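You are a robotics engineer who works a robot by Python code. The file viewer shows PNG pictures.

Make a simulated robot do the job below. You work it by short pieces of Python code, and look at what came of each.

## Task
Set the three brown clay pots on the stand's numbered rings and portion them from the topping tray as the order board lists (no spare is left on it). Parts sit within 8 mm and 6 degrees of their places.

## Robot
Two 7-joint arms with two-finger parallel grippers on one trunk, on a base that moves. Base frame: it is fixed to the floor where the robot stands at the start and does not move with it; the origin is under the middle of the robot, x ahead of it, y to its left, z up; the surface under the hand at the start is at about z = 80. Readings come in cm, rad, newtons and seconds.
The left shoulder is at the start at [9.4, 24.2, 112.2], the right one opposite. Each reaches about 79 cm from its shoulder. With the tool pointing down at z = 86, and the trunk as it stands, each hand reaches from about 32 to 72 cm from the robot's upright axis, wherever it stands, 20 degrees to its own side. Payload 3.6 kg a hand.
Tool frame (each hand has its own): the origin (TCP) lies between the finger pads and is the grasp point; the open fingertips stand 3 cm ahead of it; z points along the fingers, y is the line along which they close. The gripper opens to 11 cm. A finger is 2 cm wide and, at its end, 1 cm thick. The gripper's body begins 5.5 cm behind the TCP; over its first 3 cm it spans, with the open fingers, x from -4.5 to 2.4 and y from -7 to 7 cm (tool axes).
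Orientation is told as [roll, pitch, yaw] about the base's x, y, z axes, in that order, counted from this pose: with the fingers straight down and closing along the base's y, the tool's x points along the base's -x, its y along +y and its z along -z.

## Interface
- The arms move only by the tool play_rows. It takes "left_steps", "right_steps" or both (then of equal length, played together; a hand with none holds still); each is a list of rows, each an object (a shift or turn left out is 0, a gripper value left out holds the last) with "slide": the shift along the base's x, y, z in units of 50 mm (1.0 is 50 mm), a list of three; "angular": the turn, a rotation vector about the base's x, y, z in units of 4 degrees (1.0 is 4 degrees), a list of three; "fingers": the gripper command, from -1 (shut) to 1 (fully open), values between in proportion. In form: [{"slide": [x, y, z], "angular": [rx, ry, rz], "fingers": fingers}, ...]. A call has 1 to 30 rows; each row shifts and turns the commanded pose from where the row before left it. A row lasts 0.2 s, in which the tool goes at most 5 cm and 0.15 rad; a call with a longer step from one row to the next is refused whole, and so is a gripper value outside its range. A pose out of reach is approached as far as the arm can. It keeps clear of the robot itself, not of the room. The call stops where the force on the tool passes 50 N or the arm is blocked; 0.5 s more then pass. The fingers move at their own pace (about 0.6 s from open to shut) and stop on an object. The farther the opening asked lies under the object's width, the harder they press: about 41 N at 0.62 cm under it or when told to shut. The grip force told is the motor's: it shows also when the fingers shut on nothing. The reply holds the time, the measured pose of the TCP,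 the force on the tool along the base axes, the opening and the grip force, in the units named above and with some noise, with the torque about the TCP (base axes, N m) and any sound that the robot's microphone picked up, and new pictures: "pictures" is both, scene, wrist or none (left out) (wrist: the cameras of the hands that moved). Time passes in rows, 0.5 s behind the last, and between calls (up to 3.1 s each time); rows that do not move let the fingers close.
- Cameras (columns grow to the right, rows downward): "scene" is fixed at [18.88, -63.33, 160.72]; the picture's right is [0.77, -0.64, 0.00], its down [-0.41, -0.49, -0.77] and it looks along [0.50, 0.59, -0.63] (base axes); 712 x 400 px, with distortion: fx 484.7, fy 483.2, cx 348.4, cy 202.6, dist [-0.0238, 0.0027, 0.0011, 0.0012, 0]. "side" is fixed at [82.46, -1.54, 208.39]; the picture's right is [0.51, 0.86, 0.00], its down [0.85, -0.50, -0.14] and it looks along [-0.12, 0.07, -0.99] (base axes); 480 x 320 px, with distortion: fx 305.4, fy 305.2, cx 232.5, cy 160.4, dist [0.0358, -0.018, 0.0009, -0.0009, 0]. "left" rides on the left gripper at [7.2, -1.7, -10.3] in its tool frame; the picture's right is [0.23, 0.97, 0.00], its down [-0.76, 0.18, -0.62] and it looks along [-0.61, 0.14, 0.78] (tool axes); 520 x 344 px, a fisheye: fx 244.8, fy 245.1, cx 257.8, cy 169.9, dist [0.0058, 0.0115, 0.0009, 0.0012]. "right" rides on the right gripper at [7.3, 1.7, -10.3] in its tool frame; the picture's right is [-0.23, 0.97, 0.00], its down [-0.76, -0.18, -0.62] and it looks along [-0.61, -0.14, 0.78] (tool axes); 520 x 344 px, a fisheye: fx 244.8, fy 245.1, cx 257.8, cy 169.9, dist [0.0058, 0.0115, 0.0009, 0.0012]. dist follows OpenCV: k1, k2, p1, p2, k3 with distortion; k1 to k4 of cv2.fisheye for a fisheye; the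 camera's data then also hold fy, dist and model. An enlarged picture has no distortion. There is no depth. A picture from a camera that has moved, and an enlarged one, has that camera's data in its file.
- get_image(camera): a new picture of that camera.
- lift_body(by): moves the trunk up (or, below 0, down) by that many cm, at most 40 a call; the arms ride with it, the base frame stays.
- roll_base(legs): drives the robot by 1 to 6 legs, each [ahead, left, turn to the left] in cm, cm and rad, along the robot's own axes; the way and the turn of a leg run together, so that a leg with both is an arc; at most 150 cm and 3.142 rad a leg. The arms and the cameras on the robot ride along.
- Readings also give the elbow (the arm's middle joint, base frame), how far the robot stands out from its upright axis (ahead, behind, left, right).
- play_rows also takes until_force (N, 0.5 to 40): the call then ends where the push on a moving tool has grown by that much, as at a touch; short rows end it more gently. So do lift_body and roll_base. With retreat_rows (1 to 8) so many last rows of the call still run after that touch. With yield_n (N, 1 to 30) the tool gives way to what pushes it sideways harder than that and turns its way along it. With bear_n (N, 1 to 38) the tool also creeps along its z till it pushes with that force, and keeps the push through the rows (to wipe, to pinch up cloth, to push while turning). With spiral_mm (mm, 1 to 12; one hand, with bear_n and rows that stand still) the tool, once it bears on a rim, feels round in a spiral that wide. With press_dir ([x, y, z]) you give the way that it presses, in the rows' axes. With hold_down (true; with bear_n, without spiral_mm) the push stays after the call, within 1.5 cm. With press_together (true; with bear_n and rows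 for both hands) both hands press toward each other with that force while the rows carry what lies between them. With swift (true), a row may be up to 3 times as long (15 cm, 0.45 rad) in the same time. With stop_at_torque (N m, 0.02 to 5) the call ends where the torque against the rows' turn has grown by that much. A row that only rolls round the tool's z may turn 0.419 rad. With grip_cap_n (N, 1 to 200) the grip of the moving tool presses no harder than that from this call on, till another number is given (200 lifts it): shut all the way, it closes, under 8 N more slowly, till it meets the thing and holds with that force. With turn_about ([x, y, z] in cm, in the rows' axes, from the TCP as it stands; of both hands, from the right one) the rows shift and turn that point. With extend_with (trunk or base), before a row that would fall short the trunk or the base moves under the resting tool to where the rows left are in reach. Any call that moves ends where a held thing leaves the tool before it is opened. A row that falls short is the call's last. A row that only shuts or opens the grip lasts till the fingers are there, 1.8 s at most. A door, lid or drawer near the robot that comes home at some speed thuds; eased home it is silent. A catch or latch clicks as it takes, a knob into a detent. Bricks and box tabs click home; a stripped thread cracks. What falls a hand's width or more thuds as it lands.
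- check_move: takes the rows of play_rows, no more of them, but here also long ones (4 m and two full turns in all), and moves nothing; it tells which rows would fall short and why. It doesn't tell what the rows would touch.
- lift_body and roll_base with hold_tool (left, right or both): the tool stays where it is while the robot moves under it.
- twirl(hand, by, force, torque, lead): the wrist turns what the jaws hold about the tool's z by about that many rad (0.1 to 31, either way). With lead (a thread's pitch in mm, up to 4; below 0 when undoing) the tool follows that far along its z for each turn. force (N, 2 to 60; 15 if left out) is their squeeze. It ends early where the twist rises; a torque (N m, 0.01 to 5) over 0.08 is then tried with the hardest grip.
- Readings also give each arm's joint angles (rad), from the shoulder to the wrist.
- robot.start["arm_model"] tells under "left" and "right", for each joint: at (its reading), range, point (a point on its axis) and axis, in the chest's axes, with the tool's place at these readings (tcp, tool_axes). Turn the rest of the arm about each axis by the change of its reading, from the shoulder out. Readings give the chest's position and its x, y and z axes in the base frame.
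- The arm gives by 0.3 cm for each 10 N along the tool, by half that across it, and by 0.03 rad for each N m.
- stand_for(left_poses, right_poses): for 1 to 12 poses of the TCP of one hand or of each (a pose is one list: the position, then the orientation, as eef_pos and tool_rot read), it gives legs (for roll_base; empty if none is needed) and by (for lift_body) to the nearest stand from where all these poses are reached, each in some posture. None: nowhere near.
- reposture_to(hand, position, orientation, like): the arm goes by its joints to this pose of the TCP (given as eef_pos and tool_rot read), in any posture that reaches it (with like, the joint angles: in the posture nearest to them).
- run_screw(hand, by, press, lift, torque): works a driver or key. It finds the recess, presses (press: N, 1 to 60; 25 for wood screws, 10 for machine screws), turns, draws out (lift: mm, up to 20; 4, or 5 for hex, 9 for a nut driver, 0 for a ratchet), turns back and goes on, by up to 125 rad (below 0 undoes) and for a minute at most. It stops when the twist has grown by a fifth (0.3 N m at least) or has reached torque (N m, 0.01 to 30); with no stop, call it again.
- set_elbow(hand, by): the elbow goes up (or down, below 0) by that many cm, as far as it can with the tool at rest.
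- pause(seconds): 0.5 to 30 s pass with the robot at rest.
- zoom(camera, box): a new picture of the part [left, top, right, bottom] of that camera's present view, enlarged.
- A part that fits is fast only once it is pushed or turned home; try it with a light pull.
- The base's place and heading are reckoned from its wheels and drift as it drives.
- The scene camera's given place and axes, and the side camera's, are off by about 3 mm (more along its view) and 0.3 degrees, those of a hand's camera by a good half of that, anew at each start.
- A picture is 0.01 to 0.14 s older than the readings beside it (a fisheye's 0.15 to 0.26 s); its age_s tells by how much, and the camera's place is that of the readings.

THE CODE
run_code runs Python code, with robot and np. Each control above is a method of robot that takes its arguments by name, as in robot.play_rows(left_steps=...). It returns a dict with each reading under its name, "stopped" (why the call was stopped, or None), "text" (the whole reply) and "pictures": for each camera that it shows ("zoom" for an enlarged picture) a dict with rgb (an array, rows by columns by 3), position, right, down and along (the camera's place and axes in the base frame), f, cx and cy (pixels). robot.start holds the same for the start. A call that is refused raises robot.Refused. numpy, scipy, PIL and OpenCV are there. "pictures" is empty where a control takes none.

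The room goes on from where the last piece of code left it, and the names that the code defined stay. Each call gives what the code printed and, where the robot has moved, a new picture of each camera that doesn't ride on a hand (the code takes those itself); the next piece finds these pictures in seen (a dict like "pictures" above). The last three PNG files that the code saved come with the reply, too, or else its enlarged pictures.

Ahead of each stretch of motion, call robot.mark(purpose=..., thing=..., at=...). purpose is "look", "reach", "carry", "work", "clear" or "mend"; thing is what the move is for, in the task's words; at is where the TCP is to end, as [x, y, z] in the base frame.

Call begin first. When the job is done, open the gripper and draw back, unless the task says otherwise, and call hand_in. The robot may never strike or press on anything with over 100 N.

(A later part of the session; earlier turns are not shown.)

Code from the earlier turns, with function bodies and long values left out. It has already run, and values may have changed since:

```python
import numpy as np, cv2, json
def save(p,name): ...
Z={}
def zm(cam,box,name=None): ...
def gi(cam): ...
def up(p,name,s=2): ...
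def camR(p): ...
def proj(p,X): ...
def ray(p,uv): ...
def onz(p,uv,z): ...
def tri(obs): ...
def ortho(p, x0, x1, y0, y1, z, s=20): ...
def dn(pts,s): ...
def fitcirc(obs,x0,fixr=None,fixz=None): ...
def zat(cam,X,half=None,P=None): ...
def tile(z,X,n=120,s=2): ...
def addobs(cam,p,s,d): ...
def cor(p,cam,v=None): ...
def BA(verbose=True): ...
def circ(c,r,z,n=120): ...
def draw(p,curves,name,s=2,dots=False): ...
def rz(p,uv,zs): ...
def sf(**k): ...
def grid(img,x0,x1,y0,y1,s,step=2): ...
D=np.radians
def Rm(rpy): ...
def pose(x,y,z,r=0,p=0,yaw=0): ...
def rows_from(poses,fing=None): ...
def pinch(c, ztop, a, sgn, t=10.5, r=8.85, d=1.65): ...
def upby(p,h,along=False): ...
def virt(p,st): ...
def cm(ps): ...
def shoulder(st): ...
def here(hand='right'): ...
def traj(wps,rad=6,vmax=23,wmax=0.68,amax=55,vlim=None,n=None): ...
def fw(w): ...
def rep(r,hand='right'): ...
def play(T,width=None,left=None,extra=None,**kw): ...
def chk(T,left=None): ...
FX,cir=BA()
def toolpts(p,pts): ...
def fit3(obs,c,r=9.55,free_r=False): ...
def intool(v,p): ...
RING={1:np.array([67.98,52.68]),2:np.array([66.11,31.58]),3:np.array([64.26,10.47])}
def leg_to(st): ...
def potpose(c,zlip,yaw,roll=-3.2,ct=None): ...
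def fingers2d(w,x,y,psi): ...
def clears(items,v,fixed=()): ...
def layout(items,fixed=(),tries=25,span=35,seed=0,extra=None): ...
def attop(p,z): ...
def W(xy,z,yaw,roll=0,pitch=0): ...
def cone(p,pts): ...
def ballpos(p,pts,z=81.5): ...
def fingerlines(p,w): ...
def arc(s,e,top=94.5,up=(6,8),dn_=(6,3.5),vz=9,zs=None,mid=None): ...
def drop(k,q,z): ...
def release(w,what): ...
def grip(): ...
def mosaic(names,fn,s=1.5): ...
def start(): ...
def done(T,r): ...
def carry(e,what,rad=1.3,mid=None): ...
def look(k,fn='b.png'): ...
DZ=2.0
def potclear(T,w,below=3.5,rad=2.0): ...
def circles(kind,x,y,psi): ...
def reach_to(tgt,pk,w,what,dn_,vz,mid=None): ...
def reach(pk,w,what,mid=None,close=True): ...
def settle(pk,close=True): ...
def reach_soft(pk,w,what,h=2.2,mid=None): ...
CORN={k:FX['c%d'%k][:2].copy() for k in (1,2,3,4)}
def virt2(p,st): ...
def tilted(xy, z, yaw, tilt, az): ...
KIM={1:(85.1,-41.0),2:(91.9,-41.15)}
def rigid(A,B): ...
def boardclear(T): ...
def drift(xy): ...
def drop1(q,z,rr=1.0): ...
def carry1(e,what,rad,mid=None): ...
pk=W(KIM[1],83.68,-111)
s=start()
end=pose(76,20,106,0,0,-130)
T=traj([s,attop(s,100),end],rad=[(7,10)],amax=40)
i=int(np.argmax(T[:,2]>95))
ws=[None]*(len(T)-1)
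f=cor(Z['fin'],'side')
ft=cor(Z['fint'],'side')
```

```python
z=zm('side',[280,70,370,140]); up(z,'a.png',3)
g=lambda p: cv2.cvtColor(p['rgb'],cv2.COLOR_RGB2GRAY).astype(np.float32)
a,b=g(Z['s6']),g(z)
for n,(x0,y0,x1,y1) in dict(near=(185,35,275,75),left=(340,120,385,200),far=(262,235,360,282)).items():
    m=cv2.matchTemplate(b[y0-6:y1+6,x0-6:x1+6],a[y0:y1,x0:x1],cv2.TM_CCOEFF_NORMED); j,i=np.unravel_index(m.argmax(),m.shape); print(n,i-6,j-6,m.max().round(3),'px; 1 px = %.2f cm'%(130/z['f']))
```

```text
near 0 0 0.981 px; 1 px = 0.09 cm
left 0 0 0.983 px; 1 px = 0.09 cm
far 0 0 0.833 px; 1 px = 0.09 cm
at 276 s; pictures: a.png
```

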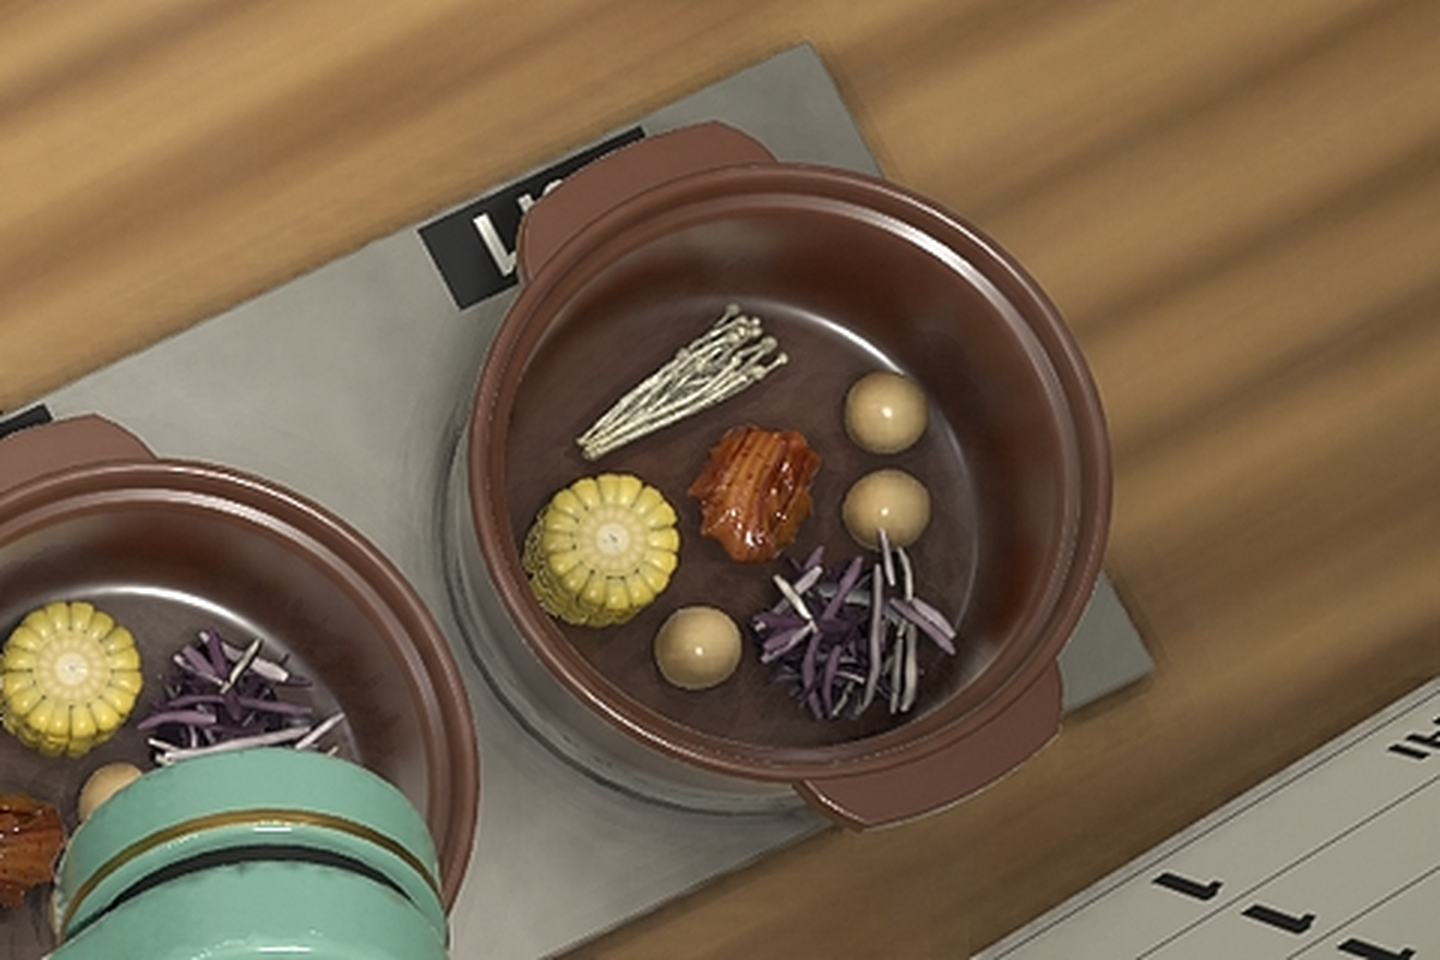

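Request:
hand_in()

```text
Handed in.
```

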